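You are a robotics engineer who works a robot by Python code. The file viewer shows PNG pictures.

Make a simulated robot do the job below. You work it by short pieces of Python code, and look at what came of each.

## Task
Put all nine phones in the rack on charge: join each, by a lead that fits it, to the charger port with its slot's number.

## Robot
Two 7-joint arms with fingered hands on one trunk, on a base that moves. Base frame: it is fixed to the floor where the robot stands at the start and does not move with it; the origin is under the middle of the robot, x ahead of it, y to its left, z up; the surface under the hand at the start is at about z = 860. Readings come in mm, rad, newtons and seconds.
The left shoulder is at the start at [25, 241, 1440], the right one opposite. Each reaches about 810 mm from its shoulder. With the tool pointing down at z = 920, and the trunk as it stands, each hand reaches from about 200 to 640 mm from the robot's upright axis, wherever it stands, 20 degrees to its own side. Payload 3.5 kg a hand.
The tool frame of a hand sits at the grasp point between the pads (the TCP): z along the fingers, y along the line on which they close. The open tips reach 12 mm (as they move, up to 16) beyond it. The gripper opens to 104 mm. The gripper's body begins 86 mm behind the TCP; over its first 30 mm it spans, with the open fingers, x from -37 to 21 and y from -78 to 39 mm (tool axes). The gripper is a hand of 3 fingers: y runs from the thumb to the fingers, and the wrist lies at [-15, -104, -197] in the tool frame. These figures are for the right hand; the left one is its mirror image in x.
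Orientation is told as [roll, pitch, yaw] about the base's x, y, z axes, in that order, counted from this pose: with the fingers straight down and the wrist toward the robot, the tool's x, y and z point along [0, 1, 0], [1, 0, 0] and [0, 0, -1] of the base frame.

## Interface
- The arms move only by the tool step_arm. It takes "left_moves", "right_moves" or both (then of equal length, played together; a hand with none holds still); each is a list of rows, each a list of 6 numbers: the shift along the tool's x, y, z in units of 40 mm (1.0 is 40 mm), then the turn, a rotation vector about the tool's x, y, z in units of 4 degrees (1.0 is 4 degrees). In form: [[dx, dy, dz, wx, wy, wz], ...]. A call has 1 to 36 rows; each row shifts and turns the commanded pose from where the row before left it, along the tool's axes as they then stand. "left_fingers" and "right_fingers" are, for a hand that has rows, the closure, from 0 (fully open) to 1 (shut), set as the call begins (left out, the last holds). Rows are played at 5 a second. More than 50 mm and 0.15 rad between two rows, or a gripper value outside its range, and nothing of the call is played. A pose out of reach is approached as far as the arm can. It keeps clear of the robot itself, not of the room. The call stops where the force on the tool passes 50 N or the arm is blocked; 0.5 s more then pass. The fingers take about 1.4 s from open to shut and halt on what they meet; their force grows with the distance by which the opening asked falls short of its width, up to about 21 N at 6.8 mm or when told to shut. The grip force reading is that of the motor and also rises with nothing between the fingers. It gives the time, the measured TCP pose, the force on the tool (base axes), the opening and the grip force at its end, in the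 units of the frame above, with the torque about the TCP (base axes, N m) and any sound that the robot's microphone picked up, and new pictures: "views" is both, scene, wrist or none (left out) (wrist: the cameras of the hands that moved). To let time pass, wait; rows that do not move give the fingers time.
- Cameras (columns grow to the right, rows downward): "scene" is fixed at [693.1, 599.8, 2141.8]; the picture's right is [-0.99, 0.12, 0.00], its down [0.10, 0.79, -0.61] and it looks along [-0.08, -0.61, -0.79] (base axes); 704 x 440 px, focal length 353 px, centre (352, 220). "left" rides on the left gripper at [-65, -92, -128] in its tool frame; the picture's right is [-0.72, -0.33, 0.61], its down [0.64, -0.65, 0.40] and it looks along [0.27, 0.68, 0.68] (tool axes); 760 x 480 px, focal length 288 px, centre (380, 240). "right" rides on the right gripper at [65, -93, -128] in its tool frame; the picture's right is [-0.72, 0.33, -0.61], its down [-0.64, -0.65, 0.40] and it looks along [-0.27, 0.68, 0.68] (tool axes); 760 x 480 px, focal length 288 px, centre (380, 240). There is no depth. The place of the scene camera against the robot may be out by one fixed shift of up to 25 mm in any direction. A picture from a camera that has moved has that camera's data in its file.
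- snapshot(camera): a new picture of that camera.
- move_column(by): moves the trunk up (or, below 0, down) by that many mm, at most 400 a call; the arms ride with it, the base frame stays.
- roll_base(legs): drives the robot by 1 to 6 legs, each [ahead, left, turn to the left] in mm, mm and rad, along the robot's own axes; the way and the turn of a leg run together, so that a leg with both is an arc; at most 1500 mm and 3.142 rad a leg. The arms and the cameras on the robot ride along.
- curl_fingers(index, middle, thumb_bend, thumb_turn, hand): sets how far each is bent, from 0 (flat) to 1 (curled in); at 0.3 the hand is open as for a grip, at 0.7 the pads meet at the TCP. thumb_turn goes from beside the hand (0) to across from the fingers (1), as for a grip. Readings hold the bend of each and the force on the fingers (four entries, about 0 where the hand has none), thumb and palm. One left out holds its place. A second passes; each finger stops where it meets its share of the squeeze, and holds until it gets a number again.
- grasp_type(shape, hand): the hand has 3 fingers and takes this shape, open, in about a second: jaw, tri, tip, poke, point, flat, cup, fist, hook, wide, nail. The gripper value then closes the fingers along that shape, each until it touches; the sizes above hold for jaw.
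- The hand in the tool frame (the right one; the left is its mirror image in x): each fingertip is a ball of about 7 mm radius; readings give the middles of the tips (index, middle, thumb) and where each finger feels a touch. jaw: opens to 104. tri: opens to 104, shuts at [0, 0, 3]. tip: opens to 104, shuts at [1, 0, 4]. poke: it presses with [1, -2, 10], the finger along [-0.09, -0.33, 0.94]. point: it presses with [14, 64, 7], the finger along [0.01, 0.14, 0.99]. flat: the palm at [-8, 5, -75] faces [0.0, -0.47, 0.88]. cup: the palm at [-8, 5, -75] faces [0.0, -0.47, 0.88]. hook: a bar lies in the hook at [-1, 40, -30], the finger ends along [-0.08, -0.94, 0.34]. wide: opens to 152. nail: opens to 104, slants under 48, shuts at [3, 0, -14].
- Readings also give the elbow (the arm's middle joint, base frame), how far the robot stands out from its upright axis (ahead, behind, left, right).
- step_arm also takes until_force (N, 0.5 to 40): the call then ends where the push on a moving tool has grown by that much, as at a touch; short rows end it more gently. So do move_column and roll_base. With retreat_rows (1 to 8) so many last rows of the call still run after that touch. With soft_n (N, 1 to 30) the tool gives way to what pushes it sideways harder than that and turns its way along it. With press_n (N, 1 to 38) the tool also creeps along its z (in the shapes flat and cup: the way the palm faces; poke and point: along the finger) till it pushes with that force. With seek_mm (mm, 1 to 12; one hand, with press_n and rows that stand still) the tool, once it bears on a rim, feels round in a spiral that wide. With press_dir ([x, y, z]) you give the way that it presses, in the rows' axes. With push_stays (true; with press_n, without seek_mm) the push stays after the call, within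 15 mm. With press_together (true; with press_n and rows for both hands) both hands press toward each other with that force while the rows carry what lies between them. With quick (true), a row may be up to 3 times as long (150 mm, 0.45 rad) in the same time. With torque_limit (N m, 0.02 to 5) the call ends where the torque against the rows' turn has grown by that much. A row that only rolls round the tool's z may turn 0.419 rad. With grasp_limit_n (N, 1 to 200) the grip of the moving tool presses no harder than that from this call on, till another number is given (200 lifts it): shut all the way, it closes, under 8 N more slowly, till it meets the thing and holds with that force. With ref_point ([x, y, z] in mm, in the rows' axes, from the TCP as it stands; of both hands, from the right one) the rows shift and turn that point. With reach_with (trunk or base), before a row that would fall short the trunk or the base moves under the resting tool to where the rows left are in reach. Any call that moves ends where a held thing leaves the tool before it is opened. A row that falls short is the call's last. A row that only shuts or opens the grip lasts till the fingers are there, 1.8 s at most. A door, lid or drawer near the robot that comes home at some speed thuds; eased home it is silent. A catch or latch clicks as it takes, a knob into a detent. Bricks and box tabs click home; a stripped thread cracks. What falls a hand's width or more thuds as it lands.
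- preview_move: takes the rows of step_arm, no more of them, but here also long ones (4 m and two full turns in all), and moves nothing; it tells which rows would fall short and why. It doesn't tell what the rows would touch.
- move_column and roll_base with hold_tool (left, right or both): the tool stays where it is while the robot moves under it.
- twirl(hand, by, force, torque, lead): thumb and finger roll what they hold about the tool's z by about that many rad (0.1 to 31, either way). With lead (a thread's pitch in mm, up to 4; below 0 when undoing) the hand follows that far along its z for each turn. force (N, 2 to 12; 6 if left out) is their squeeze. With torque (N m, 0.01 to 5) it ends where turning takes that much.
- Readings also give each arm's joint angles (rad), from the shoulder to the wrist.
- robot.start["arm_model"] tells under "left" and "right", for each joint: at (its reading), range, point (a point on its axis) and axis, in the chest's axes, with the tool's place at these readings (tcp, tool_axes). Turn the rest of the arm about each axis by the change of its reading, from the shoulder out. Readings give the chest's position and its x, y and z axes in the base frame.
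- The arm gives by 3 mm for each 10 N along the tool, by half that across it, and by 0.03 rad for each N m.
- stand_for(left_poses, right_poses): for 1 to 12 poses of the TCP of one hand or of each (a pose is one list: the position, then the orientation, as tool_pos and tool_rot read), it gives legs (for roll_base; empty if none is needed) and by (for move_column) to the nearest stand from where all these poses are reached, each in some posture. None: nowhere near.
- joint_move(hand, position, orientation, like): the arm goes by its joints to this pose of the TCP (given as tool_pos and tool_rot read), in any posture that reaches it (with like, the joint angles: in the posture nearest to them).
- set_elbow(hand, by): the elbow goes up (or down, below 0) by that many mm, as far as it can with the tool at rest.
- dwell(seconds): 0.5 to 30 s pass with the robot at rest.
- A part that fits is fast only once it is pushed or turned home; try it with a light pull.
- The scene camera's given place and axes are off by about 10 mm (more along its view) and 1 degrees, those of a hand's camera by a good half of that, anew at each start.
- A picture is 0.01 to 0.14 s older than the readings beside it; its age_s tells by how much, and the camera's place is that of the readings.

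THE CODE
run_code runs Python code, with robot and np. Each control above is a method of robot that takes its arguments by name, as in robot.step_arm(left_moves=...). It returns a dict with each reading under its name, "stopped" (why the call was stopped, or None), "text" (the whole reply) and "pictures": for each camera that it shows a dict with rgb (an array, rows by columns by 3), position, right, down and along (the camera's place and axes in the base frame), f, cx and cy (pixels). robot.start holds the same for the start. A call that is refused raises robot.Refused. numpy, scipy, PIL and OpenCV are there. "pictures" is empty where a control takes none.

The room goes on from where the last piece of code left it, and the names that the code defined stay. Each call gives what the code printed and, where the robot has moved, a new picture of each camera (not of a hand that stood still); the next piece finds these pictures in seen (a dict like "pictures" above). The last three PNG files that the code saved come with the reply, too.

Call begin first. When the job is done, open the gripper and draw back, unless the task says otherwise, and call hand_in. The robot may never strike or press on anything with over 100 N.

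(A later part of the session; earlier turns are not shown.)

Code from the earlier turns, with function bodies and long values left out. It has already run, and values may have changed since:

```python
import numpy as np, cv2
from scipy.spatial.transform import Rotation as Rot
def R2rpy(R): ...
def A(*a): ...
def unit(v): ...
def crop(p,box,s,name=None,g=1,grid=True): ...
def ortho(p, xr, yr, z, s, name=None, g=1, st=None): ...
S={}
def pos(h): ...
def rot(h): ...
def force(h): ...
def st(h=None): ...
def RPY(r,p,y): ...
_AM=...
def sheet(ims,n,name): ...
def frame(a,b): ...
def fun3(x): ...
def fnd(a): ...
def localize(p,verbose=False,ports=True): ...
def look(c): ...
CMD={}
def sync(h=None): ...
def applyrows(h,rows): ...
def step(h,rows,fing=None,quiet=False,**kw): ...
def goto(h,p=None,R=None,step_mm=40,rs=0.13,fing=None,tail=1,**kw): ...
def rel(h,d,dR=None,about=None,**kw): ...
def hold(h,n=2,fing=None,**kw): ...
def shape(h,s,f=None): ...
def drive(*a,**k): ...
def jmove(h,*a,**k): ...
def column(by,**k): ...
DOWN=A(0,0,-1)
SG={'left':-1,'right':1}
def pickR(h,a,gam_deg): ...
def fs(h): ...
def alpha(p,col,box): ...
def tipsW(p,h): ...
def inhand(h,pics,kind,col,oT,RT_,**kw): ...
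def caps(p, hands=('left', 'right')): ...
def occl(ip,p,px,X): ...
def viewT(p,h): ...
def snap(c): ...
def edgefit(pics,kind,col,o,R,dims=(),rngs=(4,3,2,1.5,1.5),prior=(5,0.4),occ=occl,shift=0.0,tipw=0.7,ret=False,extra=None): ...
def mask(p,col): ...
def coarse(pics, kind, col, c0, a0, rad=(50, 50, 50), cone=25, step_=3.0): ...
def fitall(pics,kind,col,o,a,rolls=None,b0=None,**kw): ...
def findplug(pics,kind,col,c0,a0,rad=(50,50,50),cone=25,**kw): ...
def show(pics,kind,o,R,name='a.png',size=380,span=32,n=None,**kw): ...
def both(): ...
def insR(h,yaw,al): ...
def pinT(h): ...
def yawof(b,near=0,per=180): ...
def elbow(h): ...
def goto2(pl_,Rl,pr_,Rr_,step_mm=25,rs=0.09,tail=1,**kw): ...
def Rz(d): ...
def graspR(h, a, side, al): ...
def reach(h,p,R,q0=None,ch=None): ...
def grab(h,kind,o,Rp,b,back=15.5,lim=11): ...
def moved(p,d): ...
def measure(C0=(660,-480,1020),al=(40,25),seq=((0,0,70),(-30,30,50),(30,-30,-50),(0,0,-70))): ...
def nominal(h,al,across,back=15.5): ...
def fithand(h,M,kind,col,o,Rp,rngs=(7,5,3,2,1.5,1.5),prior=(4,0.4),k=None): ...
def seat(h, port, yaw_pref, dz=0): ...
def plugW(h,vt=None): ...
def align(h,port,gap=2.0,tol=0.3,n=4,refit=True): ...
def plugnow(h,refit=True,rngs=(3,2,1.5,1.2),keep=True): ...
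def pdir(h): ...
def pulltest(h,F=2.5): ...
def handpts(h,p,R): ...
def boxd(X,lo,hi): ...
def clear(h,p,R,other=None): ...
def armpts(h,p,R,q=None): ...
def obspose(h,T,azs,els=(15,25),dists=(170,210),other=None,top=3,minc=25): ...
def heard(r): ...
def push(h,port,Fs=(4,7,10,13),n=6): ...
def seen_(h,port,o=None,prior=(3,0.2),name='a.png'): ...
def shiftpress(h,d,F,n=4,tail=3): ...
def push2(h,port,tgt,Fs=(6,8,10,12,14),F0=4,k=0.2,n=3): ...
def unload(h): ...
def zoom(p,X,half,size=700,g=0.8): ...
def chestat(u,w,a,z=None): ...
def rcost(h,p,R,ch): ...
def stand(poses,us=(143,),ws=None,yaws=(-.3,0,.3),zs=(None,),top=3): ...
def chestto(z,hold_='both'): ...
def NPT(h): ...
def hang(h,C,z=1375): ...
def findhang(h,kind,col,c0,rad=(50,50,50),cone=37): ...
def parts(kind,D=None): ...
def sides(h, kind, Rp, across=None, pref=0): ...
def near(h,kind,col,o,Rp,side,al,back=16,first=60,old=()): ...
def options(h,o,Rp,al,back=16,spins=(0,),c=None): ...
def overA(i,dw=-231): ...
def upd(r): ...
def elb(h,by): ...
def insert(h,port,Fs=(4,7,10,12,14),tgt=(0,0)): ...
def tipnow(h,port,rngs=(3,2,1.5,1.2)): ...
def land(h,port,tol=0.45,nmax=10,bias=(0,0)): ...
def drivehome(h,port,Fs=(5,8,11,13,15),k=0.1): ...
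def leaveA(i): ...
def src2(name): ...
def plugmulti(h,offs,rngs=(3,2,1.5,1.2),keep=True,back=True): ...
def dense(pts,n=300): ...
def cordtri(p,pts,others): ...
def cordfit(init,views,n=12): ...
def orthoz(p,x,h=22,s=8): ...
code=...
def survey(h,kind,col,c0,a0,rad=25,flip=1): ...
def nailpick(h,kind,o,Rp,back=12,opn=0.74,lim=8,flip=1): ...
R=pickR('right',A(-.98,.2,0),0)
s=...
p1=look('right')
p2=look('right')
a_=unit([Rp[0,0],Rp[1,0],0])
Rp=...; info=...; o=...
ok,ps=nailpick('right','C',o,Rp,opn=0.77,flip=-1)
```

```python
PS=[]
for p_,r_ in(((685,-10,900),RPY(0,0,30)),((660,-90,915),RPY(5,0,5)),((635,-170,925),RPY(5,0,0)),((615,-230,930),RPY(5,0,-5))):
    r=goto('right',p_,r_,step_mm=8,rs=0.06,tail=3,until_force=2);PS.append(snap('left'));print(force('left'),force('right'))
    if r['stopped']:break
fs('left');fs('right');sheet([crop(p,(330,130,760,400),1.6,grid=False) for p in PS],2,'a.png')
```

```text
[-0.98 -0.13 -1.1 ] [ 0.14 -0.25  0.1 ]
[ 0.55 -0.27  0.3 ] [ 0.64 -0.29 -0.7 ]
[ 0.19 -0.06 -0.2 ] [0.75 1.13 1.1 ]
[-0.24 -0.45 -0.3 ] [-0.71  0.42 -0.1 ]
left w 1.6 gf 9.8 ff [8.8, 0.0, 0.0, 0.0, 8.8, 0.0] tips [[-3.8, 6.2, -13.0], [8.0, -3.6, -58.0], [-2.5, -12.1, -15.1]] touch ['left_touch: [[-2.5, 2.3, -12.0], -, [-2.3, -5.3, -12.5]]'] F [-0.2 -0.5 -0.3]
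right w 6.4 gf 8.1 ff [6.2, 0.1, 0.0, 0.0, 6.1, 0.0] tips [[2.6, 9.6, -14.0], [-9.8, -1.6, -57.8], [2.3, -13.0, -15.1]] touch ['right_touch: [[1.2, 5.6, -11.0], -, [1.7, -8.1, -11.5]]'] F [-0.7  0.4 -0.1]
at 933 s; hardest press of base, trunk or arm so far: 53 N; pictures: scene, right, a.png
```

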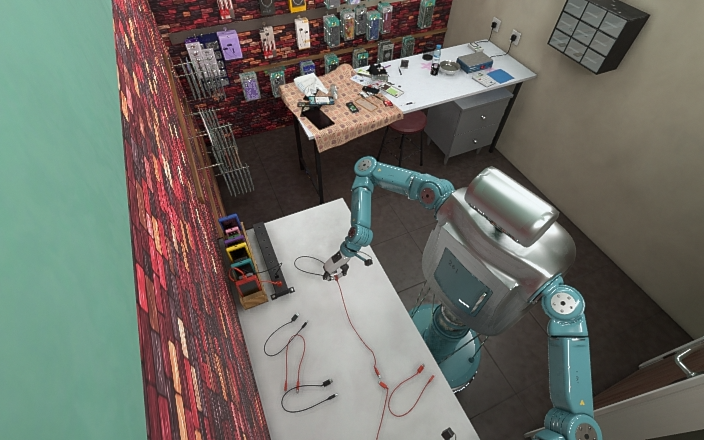

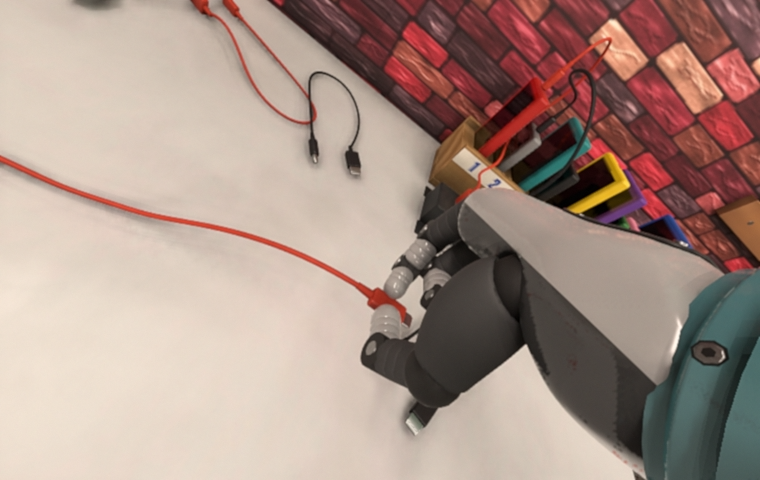

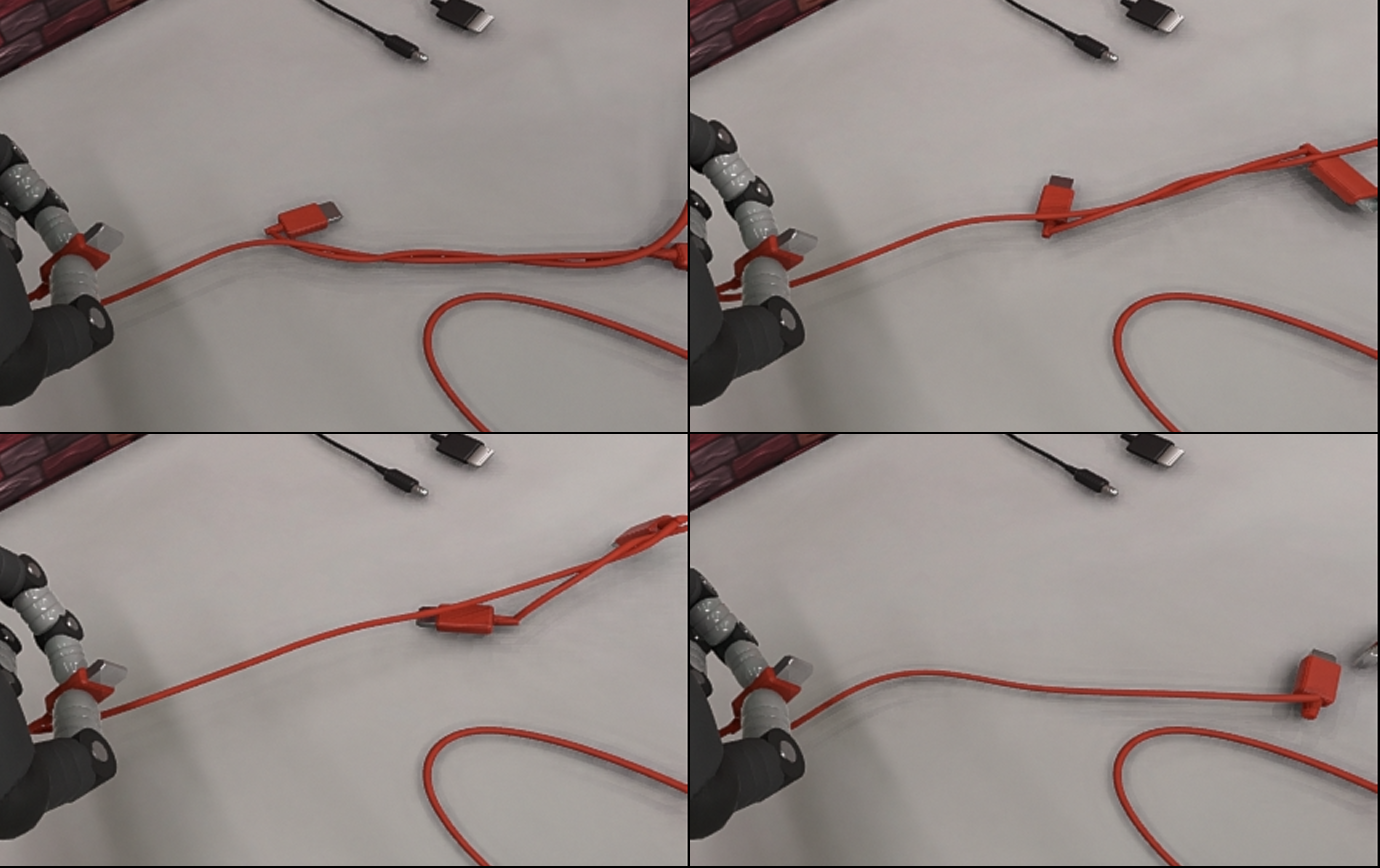

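```python
goto('right',(560,-230,1050),RPY(5,-20,0),step_mm=12,rs=0.06,tail=0)
goto('right',(520,-240,1225),RPY(0,-45,0),step_mm=12,rs=0.06,tail=0);upd(robot.dwell(seconds=2));s1=snap('scene');fs('right')
goto('right',(520,-170,1190),RPY(0,-40,0),step_mm=12,rs=0.06,tail=0)
goto('right',(530,-40,1080),RPY(0,-25,10),step_mm=12,rs=0.06,tail=0)
goto('right',(540,40,960),RPY(0,-5,25),step_mm=12,rs=0.06,tail=3);st('right');s2=snap('scene')
sheet([crop(s,(280,220,480,440),3,grid=False) for s in(s1,s2)],2,'a.png')
```

```text
SHORT right [ 30.12  -0.23 -67.7 ] stops so far: 2
goto off right [ 30.12  -0.23 -67.7 ] [ 0.01  0.2  -0.05]
SHORT right [  74.29    9.79 -243.  ] stops so far: 2
goto off right [  74.29    9.79 -243.  ] [ 0.1   0.64 -0.01]
right w 5.1 gf 7.7 ff [6.1, 0.0, 0.1, 0.0, 6.7, 0.0] tips [[3.9, 8.3, -14.0], [-9.8, -1.6, -57.8], [2.4, -13.0, -15.0]] touch ['right_touch: [[2.9, 2.7, -10.2], -, [4.6, -7.7, -7.3]]'] F [ 0.9 -0.5 -0.8]
SHORT right [  72.93  -60.23 -205.7 ] stops so far: 2
goto off right [  72.93  -60.23 -205.7 ] [ 0.09  0.54 -0.01]
SHORT right [  64.07 -189.21  -95.8 ] stops so far: 2
goto off right [  64.07 -189.21  -95.8 ] [ 0.06  0.29 -0.2 ]
SHORT right [  53.47 -263.09   22.5 ] stops so far: 2
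goto off right [  53.47 -263.09   22.5 ] [ 0.1  -0.05 -0.47]
right p [ 593.47 -223.09  982.5 ] rpy [ 4.9 -8.9 -2.4] F [-0.4  0.   0. ] w 5.1 gf 8.2 q [ 0.49  1.42 -0.78  2.51  0.39 -1.23  1.5 ]
at 941 s; hardest press of base, trunk or arm so far: 53 N; pictures: scene, right, a.png
```

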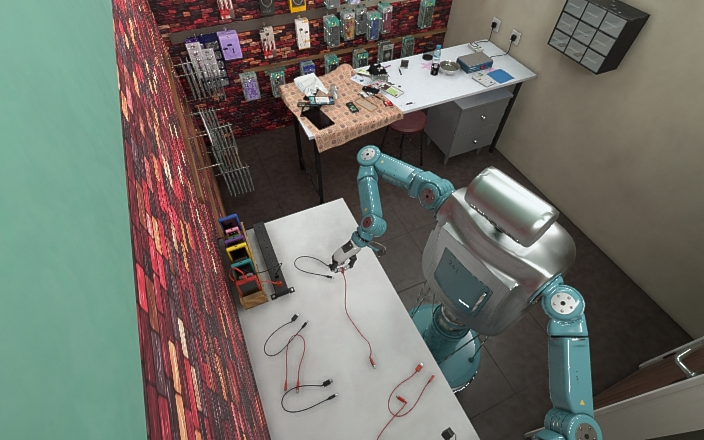

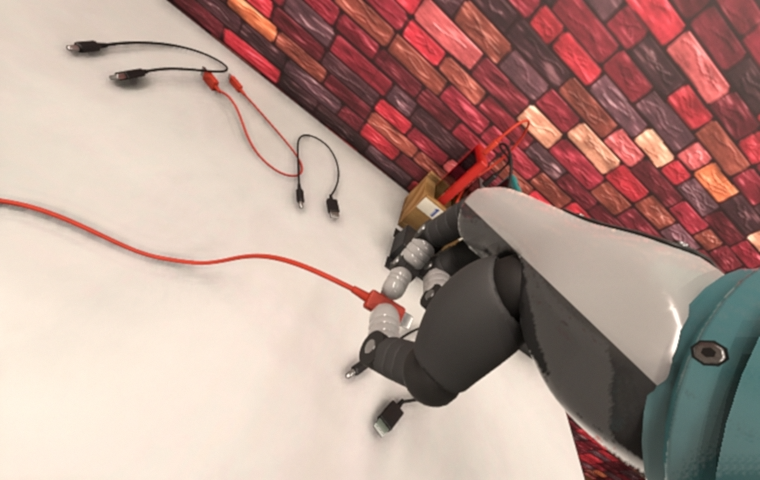

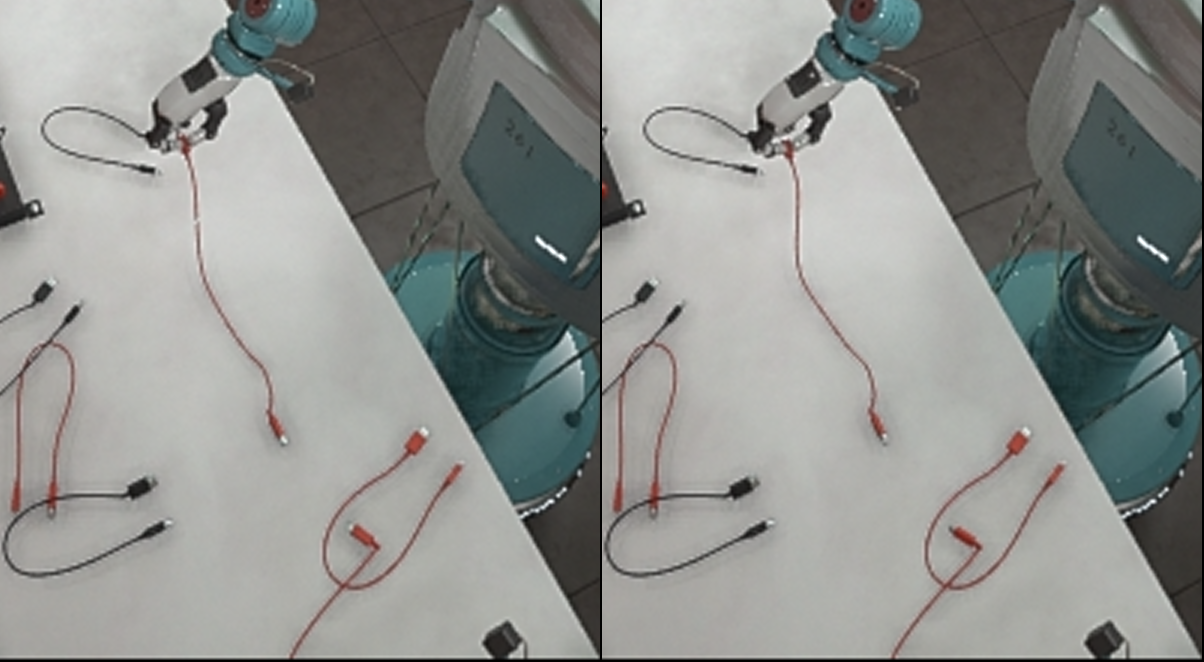

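```python
goto('left',(640,330,1100),RPY(-45,0,0),step_mm=12,rs=0.06,tail=0)
goto('left',(620,290,1280),RPY(-75,0,0),step_mm=12,rs=0.06,tail=1)
drive(40,0,0,hold_tool='both');chestto(1350);st()
print(reach('right',(520,-240,1225),RPY(0,-45,0)),reach('right',(540,40,960),RPY(0,-5,25)))
```

```text
left p [ 620.78  293.38 1280.  ] rpy [-75.1   0.    0.4] F [ 0.5 -0.5 -0.1] w 1.6 gf 10.0 q [ 0.96  0.89 -0.5   1.22  2.1  -1.02  0.36]
right p [ 595.7 -220.1  983.9] rpy [ 5.2 -8.4 -2.1] F [-0.2  0.8 -0.6] w 4.9 gf 8.2 q [ 0.75  0.72 -0.97  1.68  0.39 -1.    0.99]
base [35.73  0.65  0.  ] chest [  53.71   -2.03 1345.4 ] t 954.9 stopped None
{'e': 4.6, 'mg': 0.03, 'j': 3, 'q': array([ 0.69,  1.09, -0.79,  2.48, -0.06, -1.25,  1.26]), 'el': array([ 187., -500., 1231.]), 'wr': array([ 311., -256., 1290.])} {'e': 0.0, 'mg': 0.59, 'j': 1, 'q': array([ 0.86,  0.19, -1.23,  1.49,  0.31, -1.1 ,  0.82]), 'el': array([ 303., -271., 1146.]), 'wr': array([ 436.,  -25., 1147.])}
at 955 s; hardest press of base, trunk or arm so far: 53 N; pictures: scene, right, left
```

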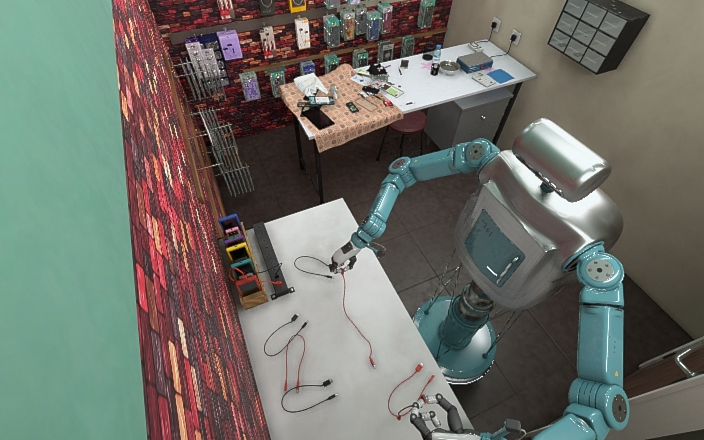

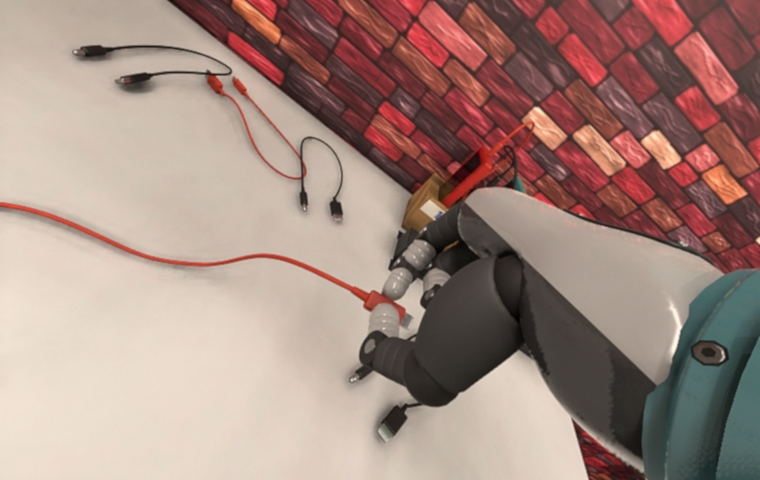

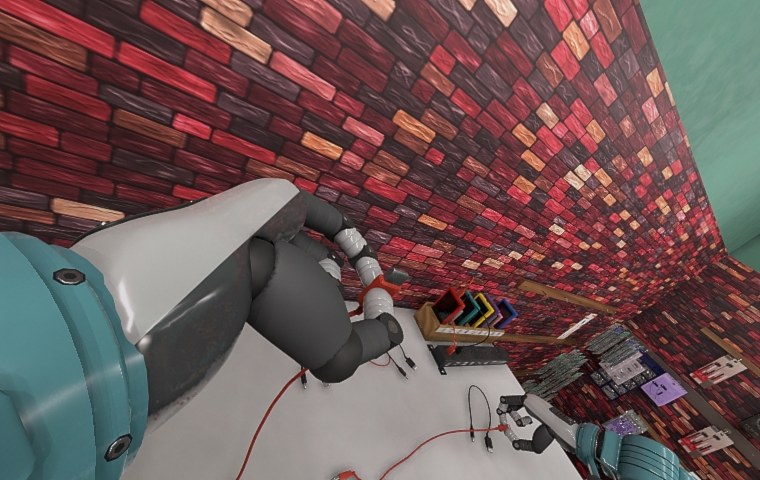

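```python
W=(((580,-215,1100),RPY(10,-15,0)),((570,-200,1220),RPY(15,-30,5)),((565,-140,1195),RPY(15,-25,10)),((560,-20,1090),RPY(10,-15,15)),((560,70,965),RPY(0,-5,25)))
print([(reach('right',*w)['e'],reach('right',*w)['mg']) for w in W]);SS=[]
for k,w in enumerate(W):
    goto('right',*w,step_mm=12,rs=0.06,tail=0)
    if k==1:upd(robot.dwell(seconds=3))
    if k in(1,2,4):SS.append(snap('scene'))
fs('right');sheet([crop(s,(280,220,480,440),2.3,grid=False) for s in SS],3,'a.png')
```

```text
[(0.0, 0.53), (0.0, 0.34), (0.0, 0.38), (0.0, 0.64), (0.0, 0.47)]
right w 4.3 gf 8.5 ff [6.6, 0.0, 0.0, 0.0, 7.1, 0.0] tips [[5.6, 5.5, -16.2], [-9.8, -1.6, -57.8], [3.4, -12.5, -12.6]] touch ['right_touch: [[2.2, 2.2, -11.6], -, [0.7, -8.7, -5.4]]'] F [0.1 0.1 0.1]
at 971 s; hardest press of base, trunk or arm so far: 53 N; pictures: scene, right, a.png
```

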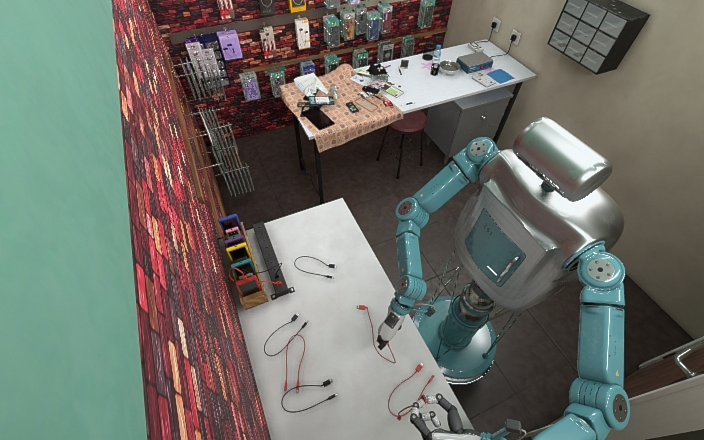

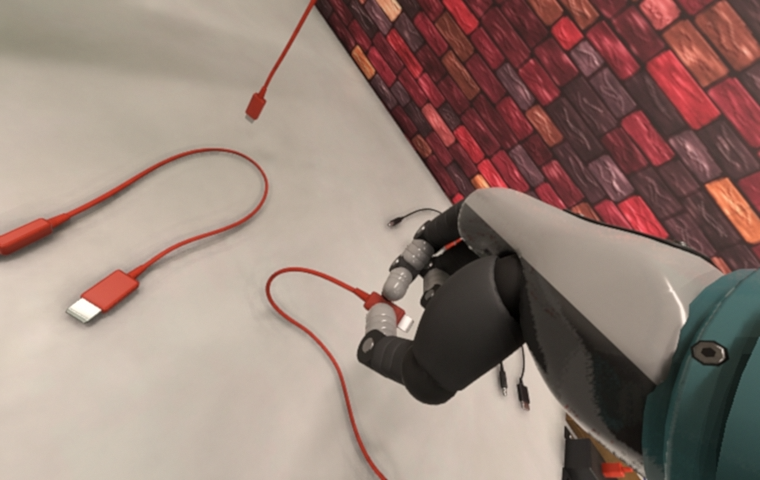

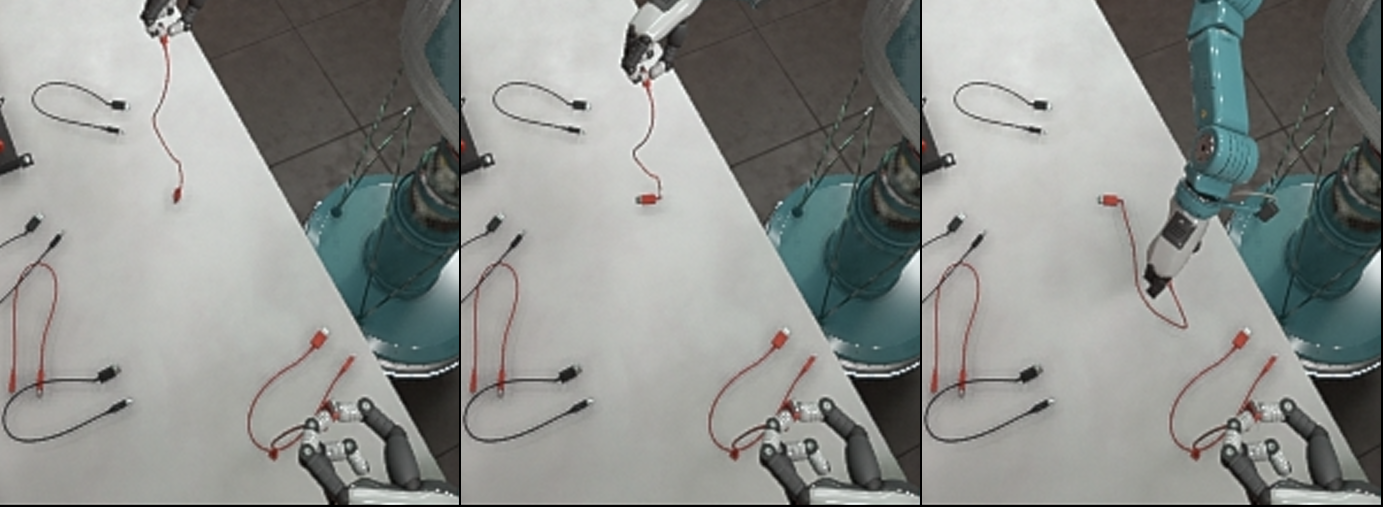

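```python
print(reach('right',(600,95,858),RPY(0,0,60)))
chestto(1290)
goto('right',(590,105,915),RPY(0,0,55),step_mm=10,rs=0.07,tail=0)
goto('right',(595,110,856),RPY(0,0,60),step_mm=4,tail=0,until_force=2);fs('right');print(pos('right'))
hold('right',3,0.76);sync('right');rel('right',(0,0,50),step_mm=8)
goto('right',(560,-60,1020),RPY(15,0,20),step_mm=25,tail=3);b=look('right')
ortho(b,(420,720),(-220,300),864,1.8,'a.png')
```

```text
{'e': 25.9, 'mg': 0.09, 'j': 1, 'q': array([ 1.01, -0.31, -1.2 ,  0.2 ,  1.42, -0.52, -0.85]), 'el': array([ 311., -123., 1199.]), 'wr': array([ 528.,  -13., 1061.])}
STOP stopped in row 15 (right hand): the force on the tool changed by as much as was asked; the commanded pose now lies on the row's line, as far along as the tool got
right w 0.0 gf 7.7 ff [0.1, 0.0, 0.0, 0.0, 0.1, 0.0] tips [[4.9, 4.2, -13.9], [-9.1, -4.3, -48.9], [3.0, -7.4, -14.8]] touch [] F [-0.5 -0.3  0.5]
[594.39 110.4  860.5 ]
at 985 s; hardest press of base, trunk or arm so far: 53 N; pictures: scene, right, a.png
```

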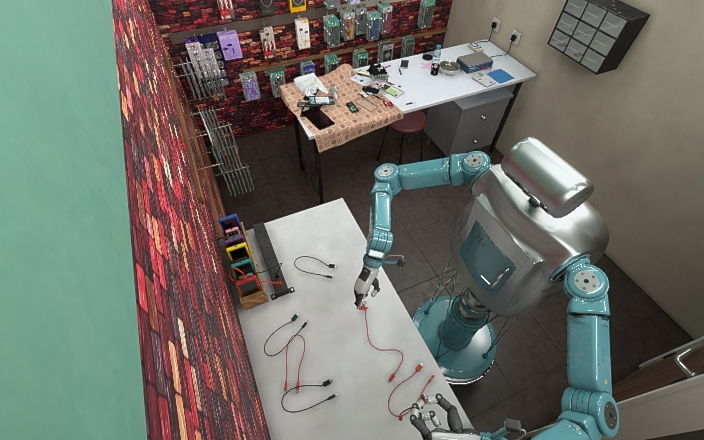

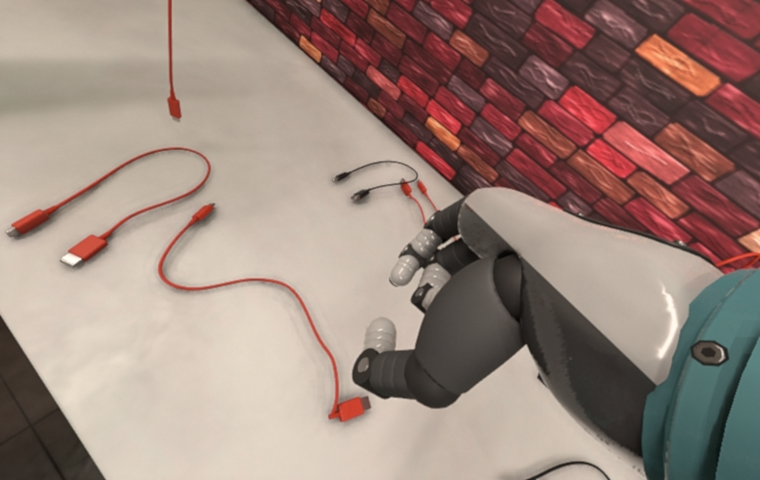

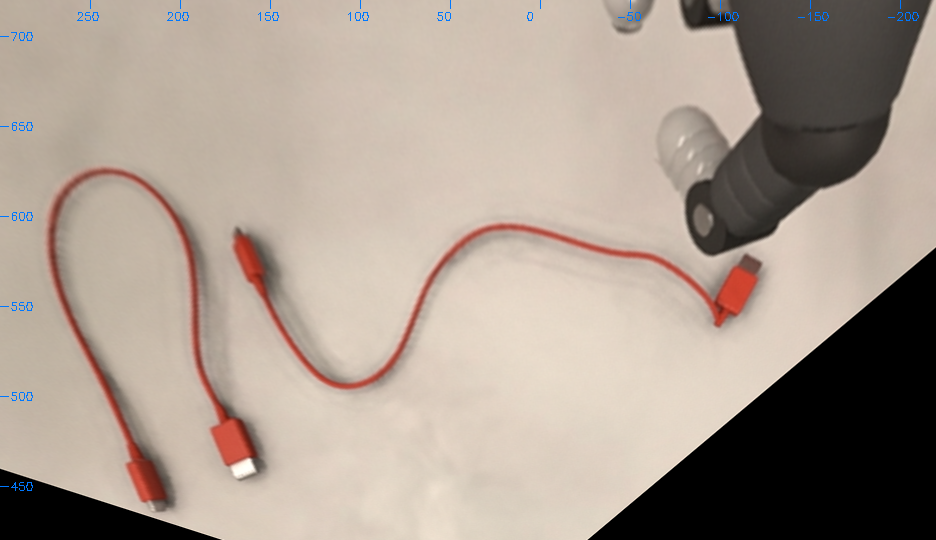

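```python
goto('right',(560,-330,1080),RPY(20,-5,0),step_mm=30,tail=0)
chestto(1330)
goto('left',(560,100,1375),RPY(-90,0,0),step_mm=15,rs=0.06,tail=0)
drive(70,-400,0);print(pos('left'),pos('right'))
goto('left',(590,-500,1375),RPY(-90,0,0),step_mm=12,rs=0.06);fs('left')
shape('right','tip',0.72);goto('right',(600,-680,1020),RPY(25,0,0));upd(robot.dwell(seconds=15))
o,Rp,ps=findhang('right','C','red',(590,-490,1000))
show(ps,'C',o,Rp,size=420,span=40);st()
```

```text
[ 594.79 -299.05 1377.6 ] [ 600.14 -730.69 1078.4 ]
left w 1.5 gf 10.2 ff [8.5, 0.0, 0.1, 0.0, 8.6, 0.1] tips [[-4.0, 6.2, -13.5], [8.0, -3.6, -58.0], [-3.8, -11.8, -14.8]] touch ['left_touch: [[-2.8, 0.5, -13.8], -, [-2.8, -7.1, -12.8]]'] F [-0.8  0.9 -0.7]
hanging [ 586.81 -509.29  986.22] a [ 0.01  0.02 -1.  ] b [ 0.28 -0.96 -0.02] c [-0.96 -0.28 -0.02] {'n': 192, 'med': 0.26, 'good': 157, 'sh': [[0.2, -2.0], [-2.2, 2.0]], 'alt': [157, 156, 154, 90], 'coarse': 0.96}
left p [ 589.29 -499.96 1374.3 ] rpy [-90.2   0.    0.2] F [-0.1  0.9 -0.7] w 2.0 gf 10.1 q [ 1.14  0.3  -0.87  1.82  0.69 -0.66  1.98]
right p [ 657.8  -578.89  990.4 ] rpy [24.9  0.2 39.9] F [-0.1 -0.7 -0.5] w 29.3 gf 0.0 q [ 1.17  0.51 -1.19  0.8   1.9  -1.03 -0.55]
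base [  75.7  -406.47    0.01] chest [  91.89 -404.24 1330.4 ] t 1022.1 stopped None
at 1022 s; hardest press of base, trunk or arm so far: 53 N; pictures: scene, right, left, a.png
```

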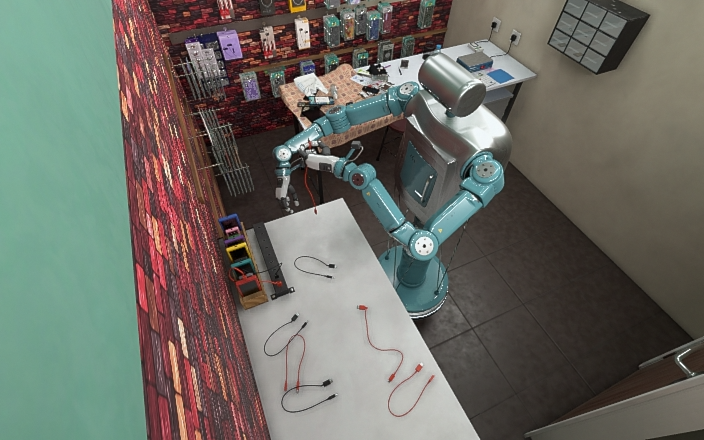

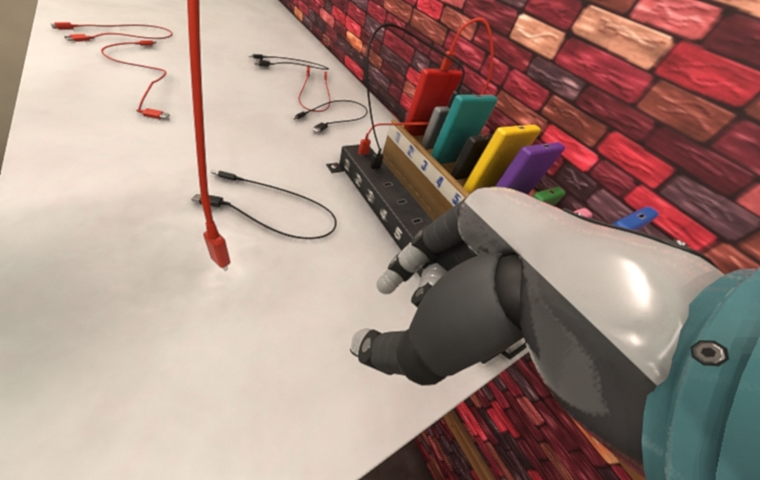

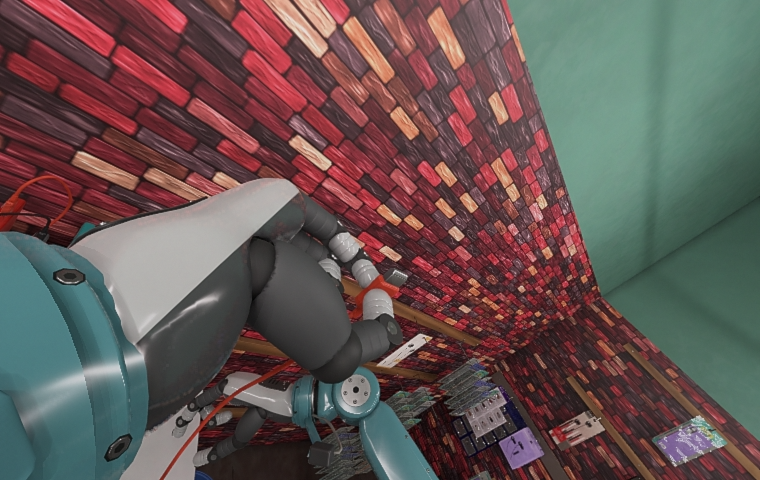

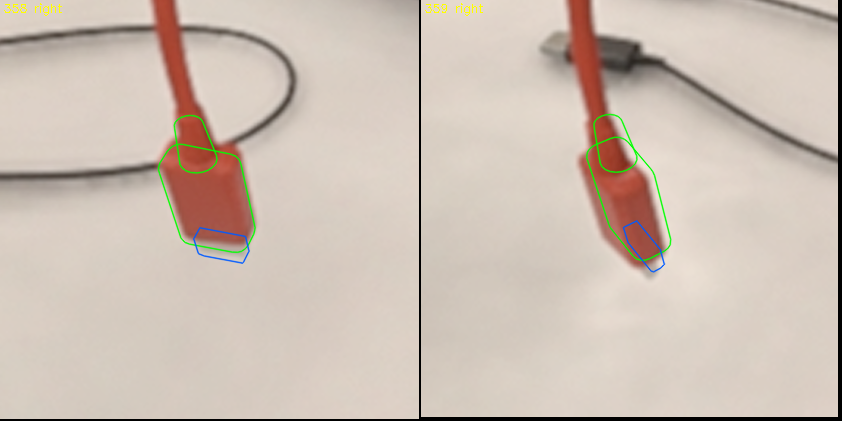

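```python
for sp in(40,50,60,74):
    Rl=Rz(sp)@RPY(-90,0,0);print(sp,reach('left',(600,-490,1375),Rl))
goto('right',(600,-640,1000),RPY(25,0,0))
goto('left',(600,-490,1375),Rz(50)@RPY(-90,0,0),step_mm=5,rs=0.04);upd(robot.dwell(seconds=25))
o,Rp,ps=findhang('right','C','red',(600,-495,1000))
show(ps,'C',o,Rp,size=420,span=40)
```

```text
40 {'e': 0.0, 'mg': 0.35, 'j': 1, 'q': array([ 1.02, -0.05, -0.91,  1.94, -0.32, -1.41,  2.35]), 'el': array([ 367., -198., 1175.]), 'wr': array([ 393., -406., 1360.])}
50 {'e': 0.0, 'mg': 0.26, 'j': 1, 'q': array([ 1.05, -0.14, -0.97,  1.87, -0.5 , -1.57,  2.4 ]), 'el': array([ 366., -227., 1183.]), 'wr': array([ 382., -443., 1360.])}
60 {'e': 0.0, 'mg': 0.16, 'j': 1, 'q': array([ 1.09, -0.24, -1.02,  1.74, -0.64, -1.71,  2.45]), 'el': array([ 365., -255., 1196.]), 'wr': array([ 377., -482., 1360.])}
74 {'e': 0.0, 'mg': 0.03, 'j': 1, 'q': array([ 1.17, -0.37, -1.07,  1.51, -0.77, -1.89,  2.54]), 'el': array([ 361., -293., 1222.]), 'wr': array([ 382., -536., 1360.])}
hanging [ 612.3  -498.14  988.55] a [ 0.01  0.01 -1.  ] b [ 0.26 -0.96 -0.01] c [-0.96 -0.26 -0.01] {'n': 194, 'med': 0.26, 'good': 172, 'sh': [[0.9, 0.1], [-1.7, 0.0]], 'alt': [172, 170, 166, 166], 'coarse': 0.96}
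at 1057 s; hardest press of base, trunk or arm so far: 53 N; pictures: scene, right, left, a.png
```

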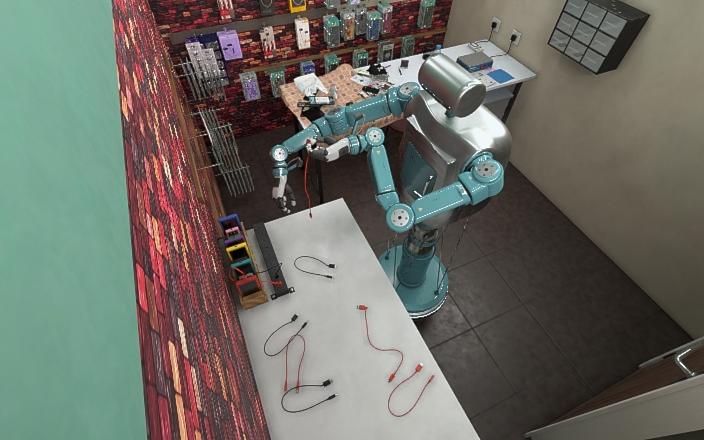

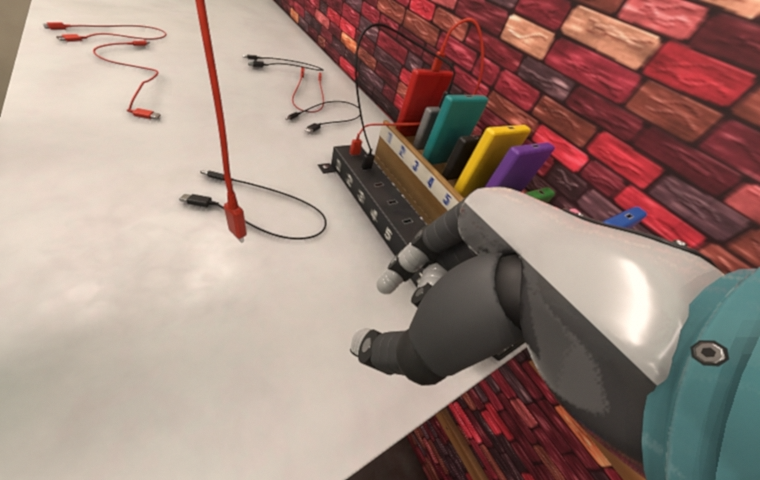

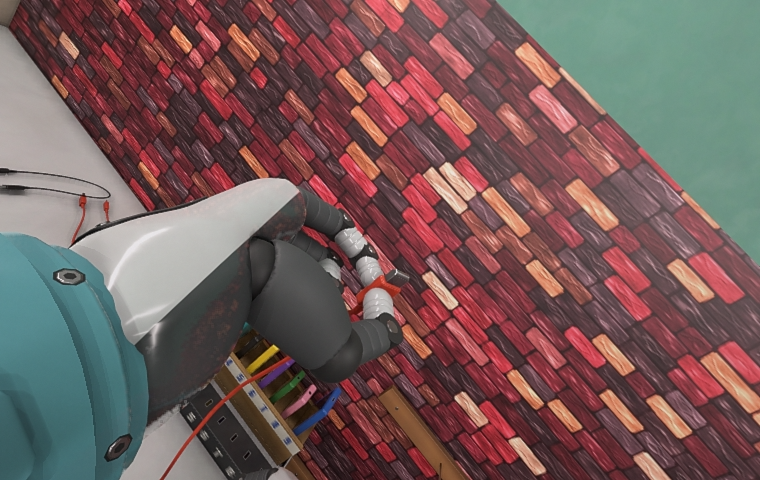

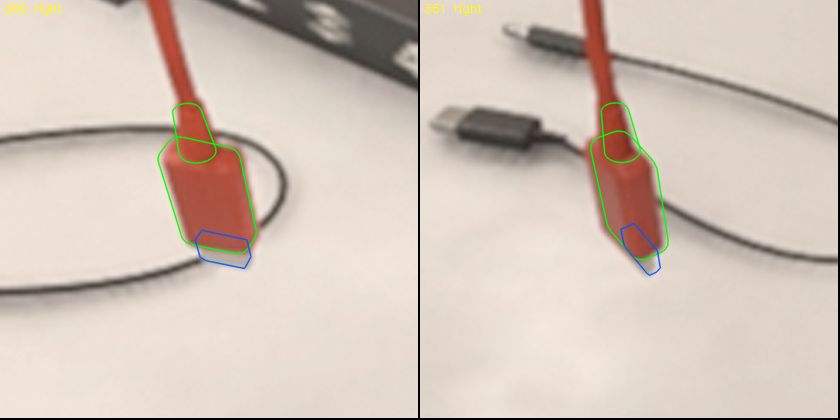

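```python
print(_AM['right']['rng'],_AM['left']['rng'])
for s in(1,-1):
    side=s*Rp[:,2];R=graspR('right',Rp[:,0],side,25);G=o-16*Rp[:,0]
    for back in(0,60):print(s,back,np.degrees(R2rpy(R)).round(),reach('right',G-side*back,R))
```

```text
[[-1.15  2.97]
 [-0.4   2.57]
 [-2.57  2.57]
 [ 0.03  2.51]
 [-2.86  2.86]
 [-2.01  2.01]
 [-3.    3.  ]] [[-1.15  2.97]
 [-0.4   2.57]
 [-2.57  2.57]
 [ 0.03  2.51]
 [-2.86  2.86]
 [-2.01  2.01]
 [-3.    3.  ]]
1 0 [ 24.  -0. 105.] {'e': 35.9, 'mg': 0.16, 'j': 3, 'q': array([ 1.39,  0.  , -1.58,  0.2 ,  2.16, -1.63, -1.52]), 'el': array([ 410., -613., 1259.]), 'wr': array([ 681., -584., 1196.])}
1 60 [ 24.  -0. 105.] {'e': 74.6, 'mg': 0.16, 'j': 3, 'q': array([ 1.41, -0.01, -1.47,  0.2 ,  2.05, -1.51, -1.51]), 'el': array([ 412., -610., 1267.]), 'wr': array([ 684., -577., 1211.])}
-1 0 [ 26.   0. -75.] {'e': 0.0, 'mg': 0.06, 'j': 5, 'q': array([ 0.8 ,  0.11, -0.97,  1.53, -0.12, -1.95,  2.22]), 'el': array([ 334., -651., 1117.]), 'wr': array([ 489., -425., 1176.])}
-1 60 [ 26.   0. -75.] {'e': 0.0, 'mg': 0.03, 'j': 5, 'q': array([ 0.46,  0.  , -0.72,  1.81, -0.54, -1.98,  1.91]), 'el': array([ 256., -626., 1060.]), 'wr': array([ 431., -441., 1175.])}
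at 1057 s; hardest press of base, trunk or arm so far: 53 N; pictures: none, as the robot has not moved
```

```python
R=graspR('right',Rp[:,0],Rp[:,2],25)
for u in(480,500,520):
    print(u,reach('left',(u,-450,1375),RPY(-90,0,-10)));print('   ',reach('right',A(u+55,-440,1003),R))
```

```text
480 {'e': 0.0, 'mg': 0.3, 'j': 3, 'q': array([ 1.25,  0.69, -1.03,  2.22,  0.81, -0.51,  2.21]), 'el': array([ 345.,   12., 1251.]), 'wr': array([ 411., -238., 1360.])}
    {'e': 0.0, 'mg': 0.4, 'j': 5, 'q': array([ 1.28,  0.06, -1.35,  0.58,  1.95, -1.6 , -1.22]), 'el': array([ 405., -631., 1234.]), 'wr': array([ 654., -517., 1176.])}
500 {'e': 0.0, 'mg': 0.38, 'j': 3, 'q': array([ 1.3 ,  0.69, -1.09,  2.14,  0.86, -0.44,  2.17]), 'el': array([ 349.,   12., 1263.]), 'wr': array([ 431., -238., 1360.])}
    {'e': 5.7, 'mg': 0.16, 'j': 3, 'q': array([ 1.34, -0.11, -1.38,  0.2 ,  1.98, -1.67, -1.41]), 'el': array([ 403., -580., 1251.]), 'wr': array([ 666., -519., 1179.])}
520 {'e': 0.0, 'mg': 0.46, 'j': 3, 'q': array([ 1.38,  0.69, -1.17,  2.05,  0.91, -0.36,  2.14]), 'el': array([ 353.,   11., 1279.]), 'wr': array([ 451., -238., 1360.])}
    {'e': 18.4, 'mg': 0.16, 'j': 3, 'q': array([ 1.36, -0.1 , -1.43,  0.2 ,  2.02, -1.63, -1.42]), 'el': array([ 404., -582., 1254.]), 'wr': array([ 669., -524., 1185.])}
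at 1057 s; hardest press of base, trunk or arm so far: 53 N; pictures: none, as the robot has not moved
```

```python
goto('right',(620,-640,1000),RPY(25,0,20))
goto('left',(475,-450,1375),RPY(-90,0,-10),step_mm=6,rs=0.04);upd(robot.dwell(seconds=30))
ps=[];c=A(472,-460,1000)
goto('right',c+A(70,-90,-10),RPY(25,0,40),tail=5);ps.append(look('right'))
goto('right',c+A(90,0,-10),RPY(25,0,90),tail=5);ps.append(look('right'))
o,Rp,info=findplug(ps,'C','red',c,DOWN,rad=(40,40,40),cone=25,shift=1.0);print(o,Rp[:,0],Rp[:,1],info)
s=sides('right','C',Rp,across='W',pref=90)
o2,R2,ps2=near('right','C','red',o,Rp,s,25,old=ps,first=45);st()
show(ps+ps2,'C',o2,R2,size=350,span=35)
```

```text
[ 474.08 -464.02  990.93] [ 0.01  0.01 -1.  ] [ 0.22 -0.98 -0.01] {'n': 177, 'med': 0.2, 'good': 144, 'sh': [[1.4, 0.2], [-2.2, -1.4]], 'alt': [144, 77, 57, 54], 'coarse': 0.96}
grasp yaw 103
near: moved [-1.7   1.99 -0.53] [ 1.  1. 10.] {'n': 260, 'med': 0.2, 'good': 195, 'sh': [[2.5, 0.6], [-3.0, -0.6], [-0.2, -0.7], [0.3, -1.5]]} {'n': 50, 'med': 0.19, 'good': 42}
left p [ 474.51 -451.09 1374.6 ] rpy [-90.1   0.2  -9.9] F [-0.1  0.4 -0.7] w 1.8 gf 10.5 q [ 1.19  0.67 -0.97  2.23  0.82 -0.56  2.17]
right p [ 495.39 -457.02 1010.7 ] rpy [ 24.1  -0.5 102.6] F [-0.4 -0.6 -0.1] w 29.3 gf 0.1 q [ 1.24  0.32 -1.38  1.08  1.98 -1.46 -0.98]
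base [  75.7  -406.47    0.01] chest [  92.61 -405.71 1330.9 ] t 1101.5 stopped None
at 1102 s; hardest press of base, trunk or arm so far: 53 N; pictures: scene, right, left, a.png
```

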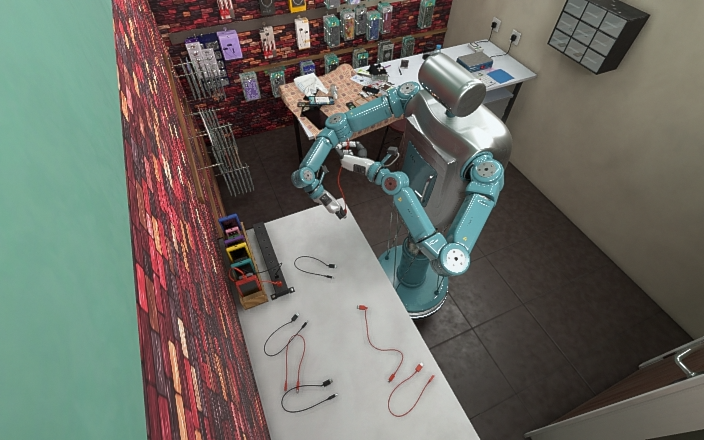

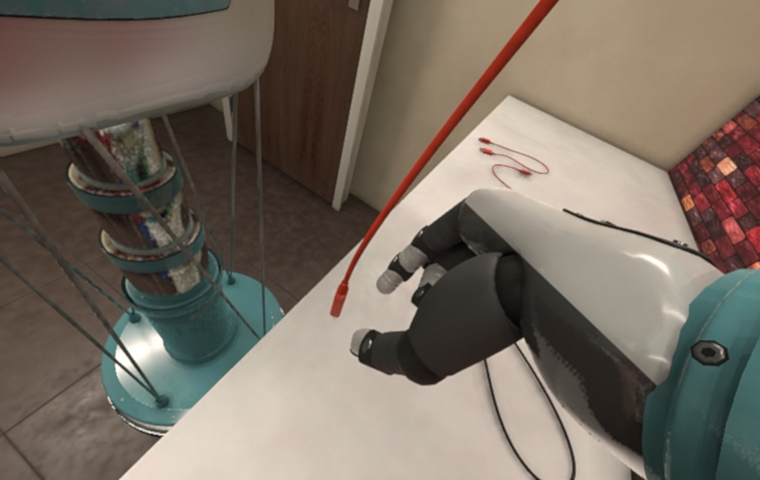

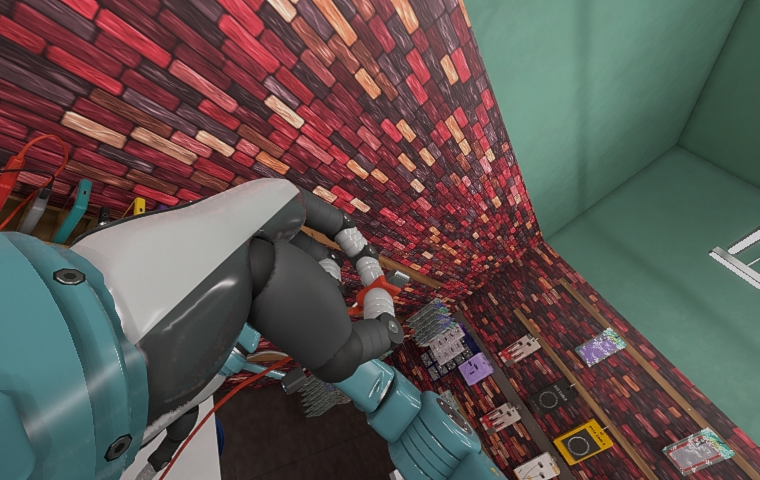

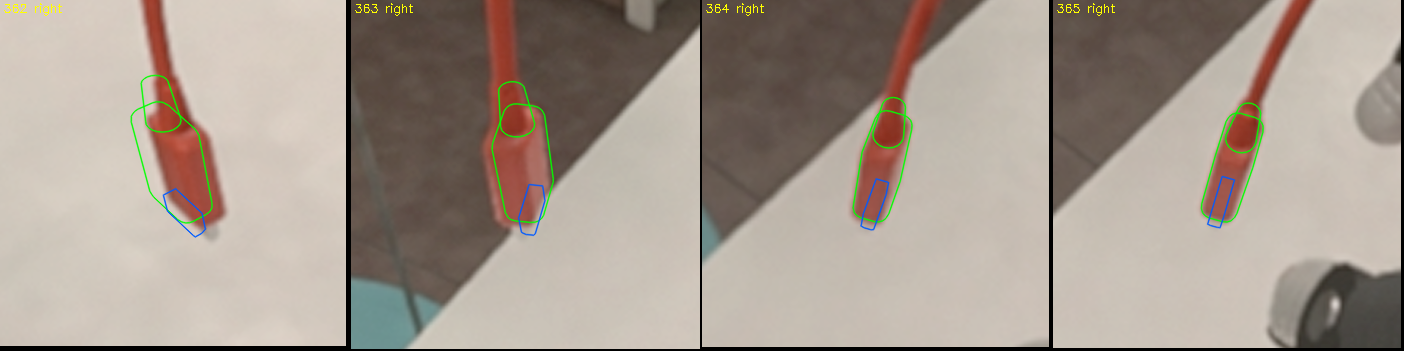

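```python
o3,R3,i3=edgefit(ps+ps2,'C','red',o2,R2,prior=(3,0.4),rngs=(7,5,4,3,2,1.5,1.2),shift=8);print(o3,R3[:,0],R3[:,1],i3)
upd(robot.dwell(seconds=25))
L_=[]
for k in range(6):
    b=look('right');oo,RR,ii=edgefit([b],'C','red',o2,R3,prior=(1.5,0.03),rngs=(5,3,2,1.5));L_.append(oo);print(oo,ii,b['nloc']);upd(robot.dwell(seconds=0.5))
show([b],'C',oo,RR,size=450,span=25)
```

```text
[ 477.29 -461.44  990.55] [ 0.02  0.02 -1.  ] [ 0.24 -0.97 -0.01] {'n': 241, 'med': 0.18, 'good': 205, 'sh': [[-3.2, 3.9], [-9.6, -1.0], [-5.2, -2.1], [-7.2, -3.9]]}
[ 472.62 -461.02  988.45] {'n': 60, 'med': 0.47, 'good': 33} 0
[ 472.57 -461.    988.41] {'n': 62, 'med': 0.46, 'good': 32} 0
[ 472.51 -460.92  988.26] {'n': 62, 'med': 0.43, 'good': 36} 0
[ 472.62 -460.99  988.38] {'n': 62, 'med': 0.47, 'good': 35} 0
[ 472.62 -461.    988.41] {'n': 61, 'med': 0.46, 'good': 35} 0
[ 472.47 -460.92  988.19] {'n': 62, 'med': 0.37, 'good': 38} 0
at 1130 s; hardest press of base, trunk or arm so far: 53 N; pictures: scene, a.png
```

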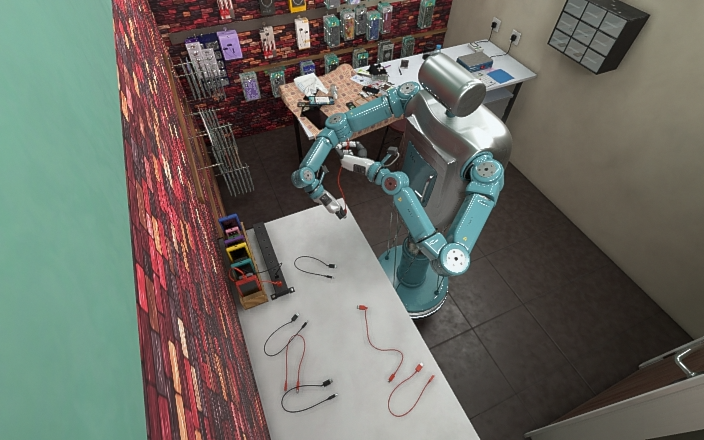

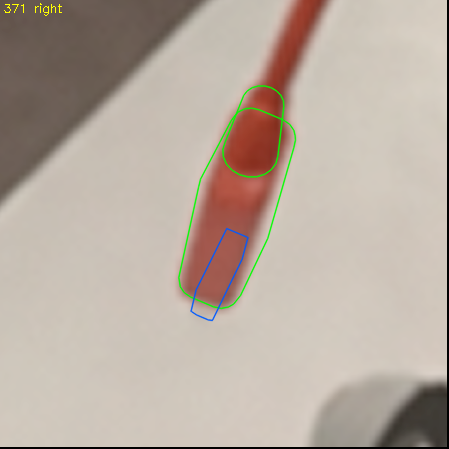

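```python
p0,Rr0=CMD['right'];V=[look('right')]
G=o2-16*R2[:,0]
rel('right',(25,-10,0),Rz(-35),about=G,tail=4);V.append(look('right'))
goto('right',p0+A(25,5,0),Rr0,tail=0);rel('right',(0,0,0),Rz(20),about=G,tail=4);V.append(look('right'))
o3,R3,i3=fitall(V,'C','red',o2,R2[:,0],rolls=(0,-15,15),b0=R2[:,1],shift=1.5);print(o3,R3[:,0],R3[:,1],i3)
show(V,'C',o3,R3,size=400,span=25)
```

```text
[ 471.84 -462.3   988.85] [ 0.   -0.01 -1.  ] [ 0.3  -0.96  0.01] {'n': 193, 'med': 0.19, 'good': 134, 'sh': [[0.4, -0.8], [1.5, 1.1], [-2.1, -1.8]], 'alt': [134, 134, 134]}
at 1134 s; hardest press of base, trunk or arm so far: 53 N; pictures: scene, right, a.png
```

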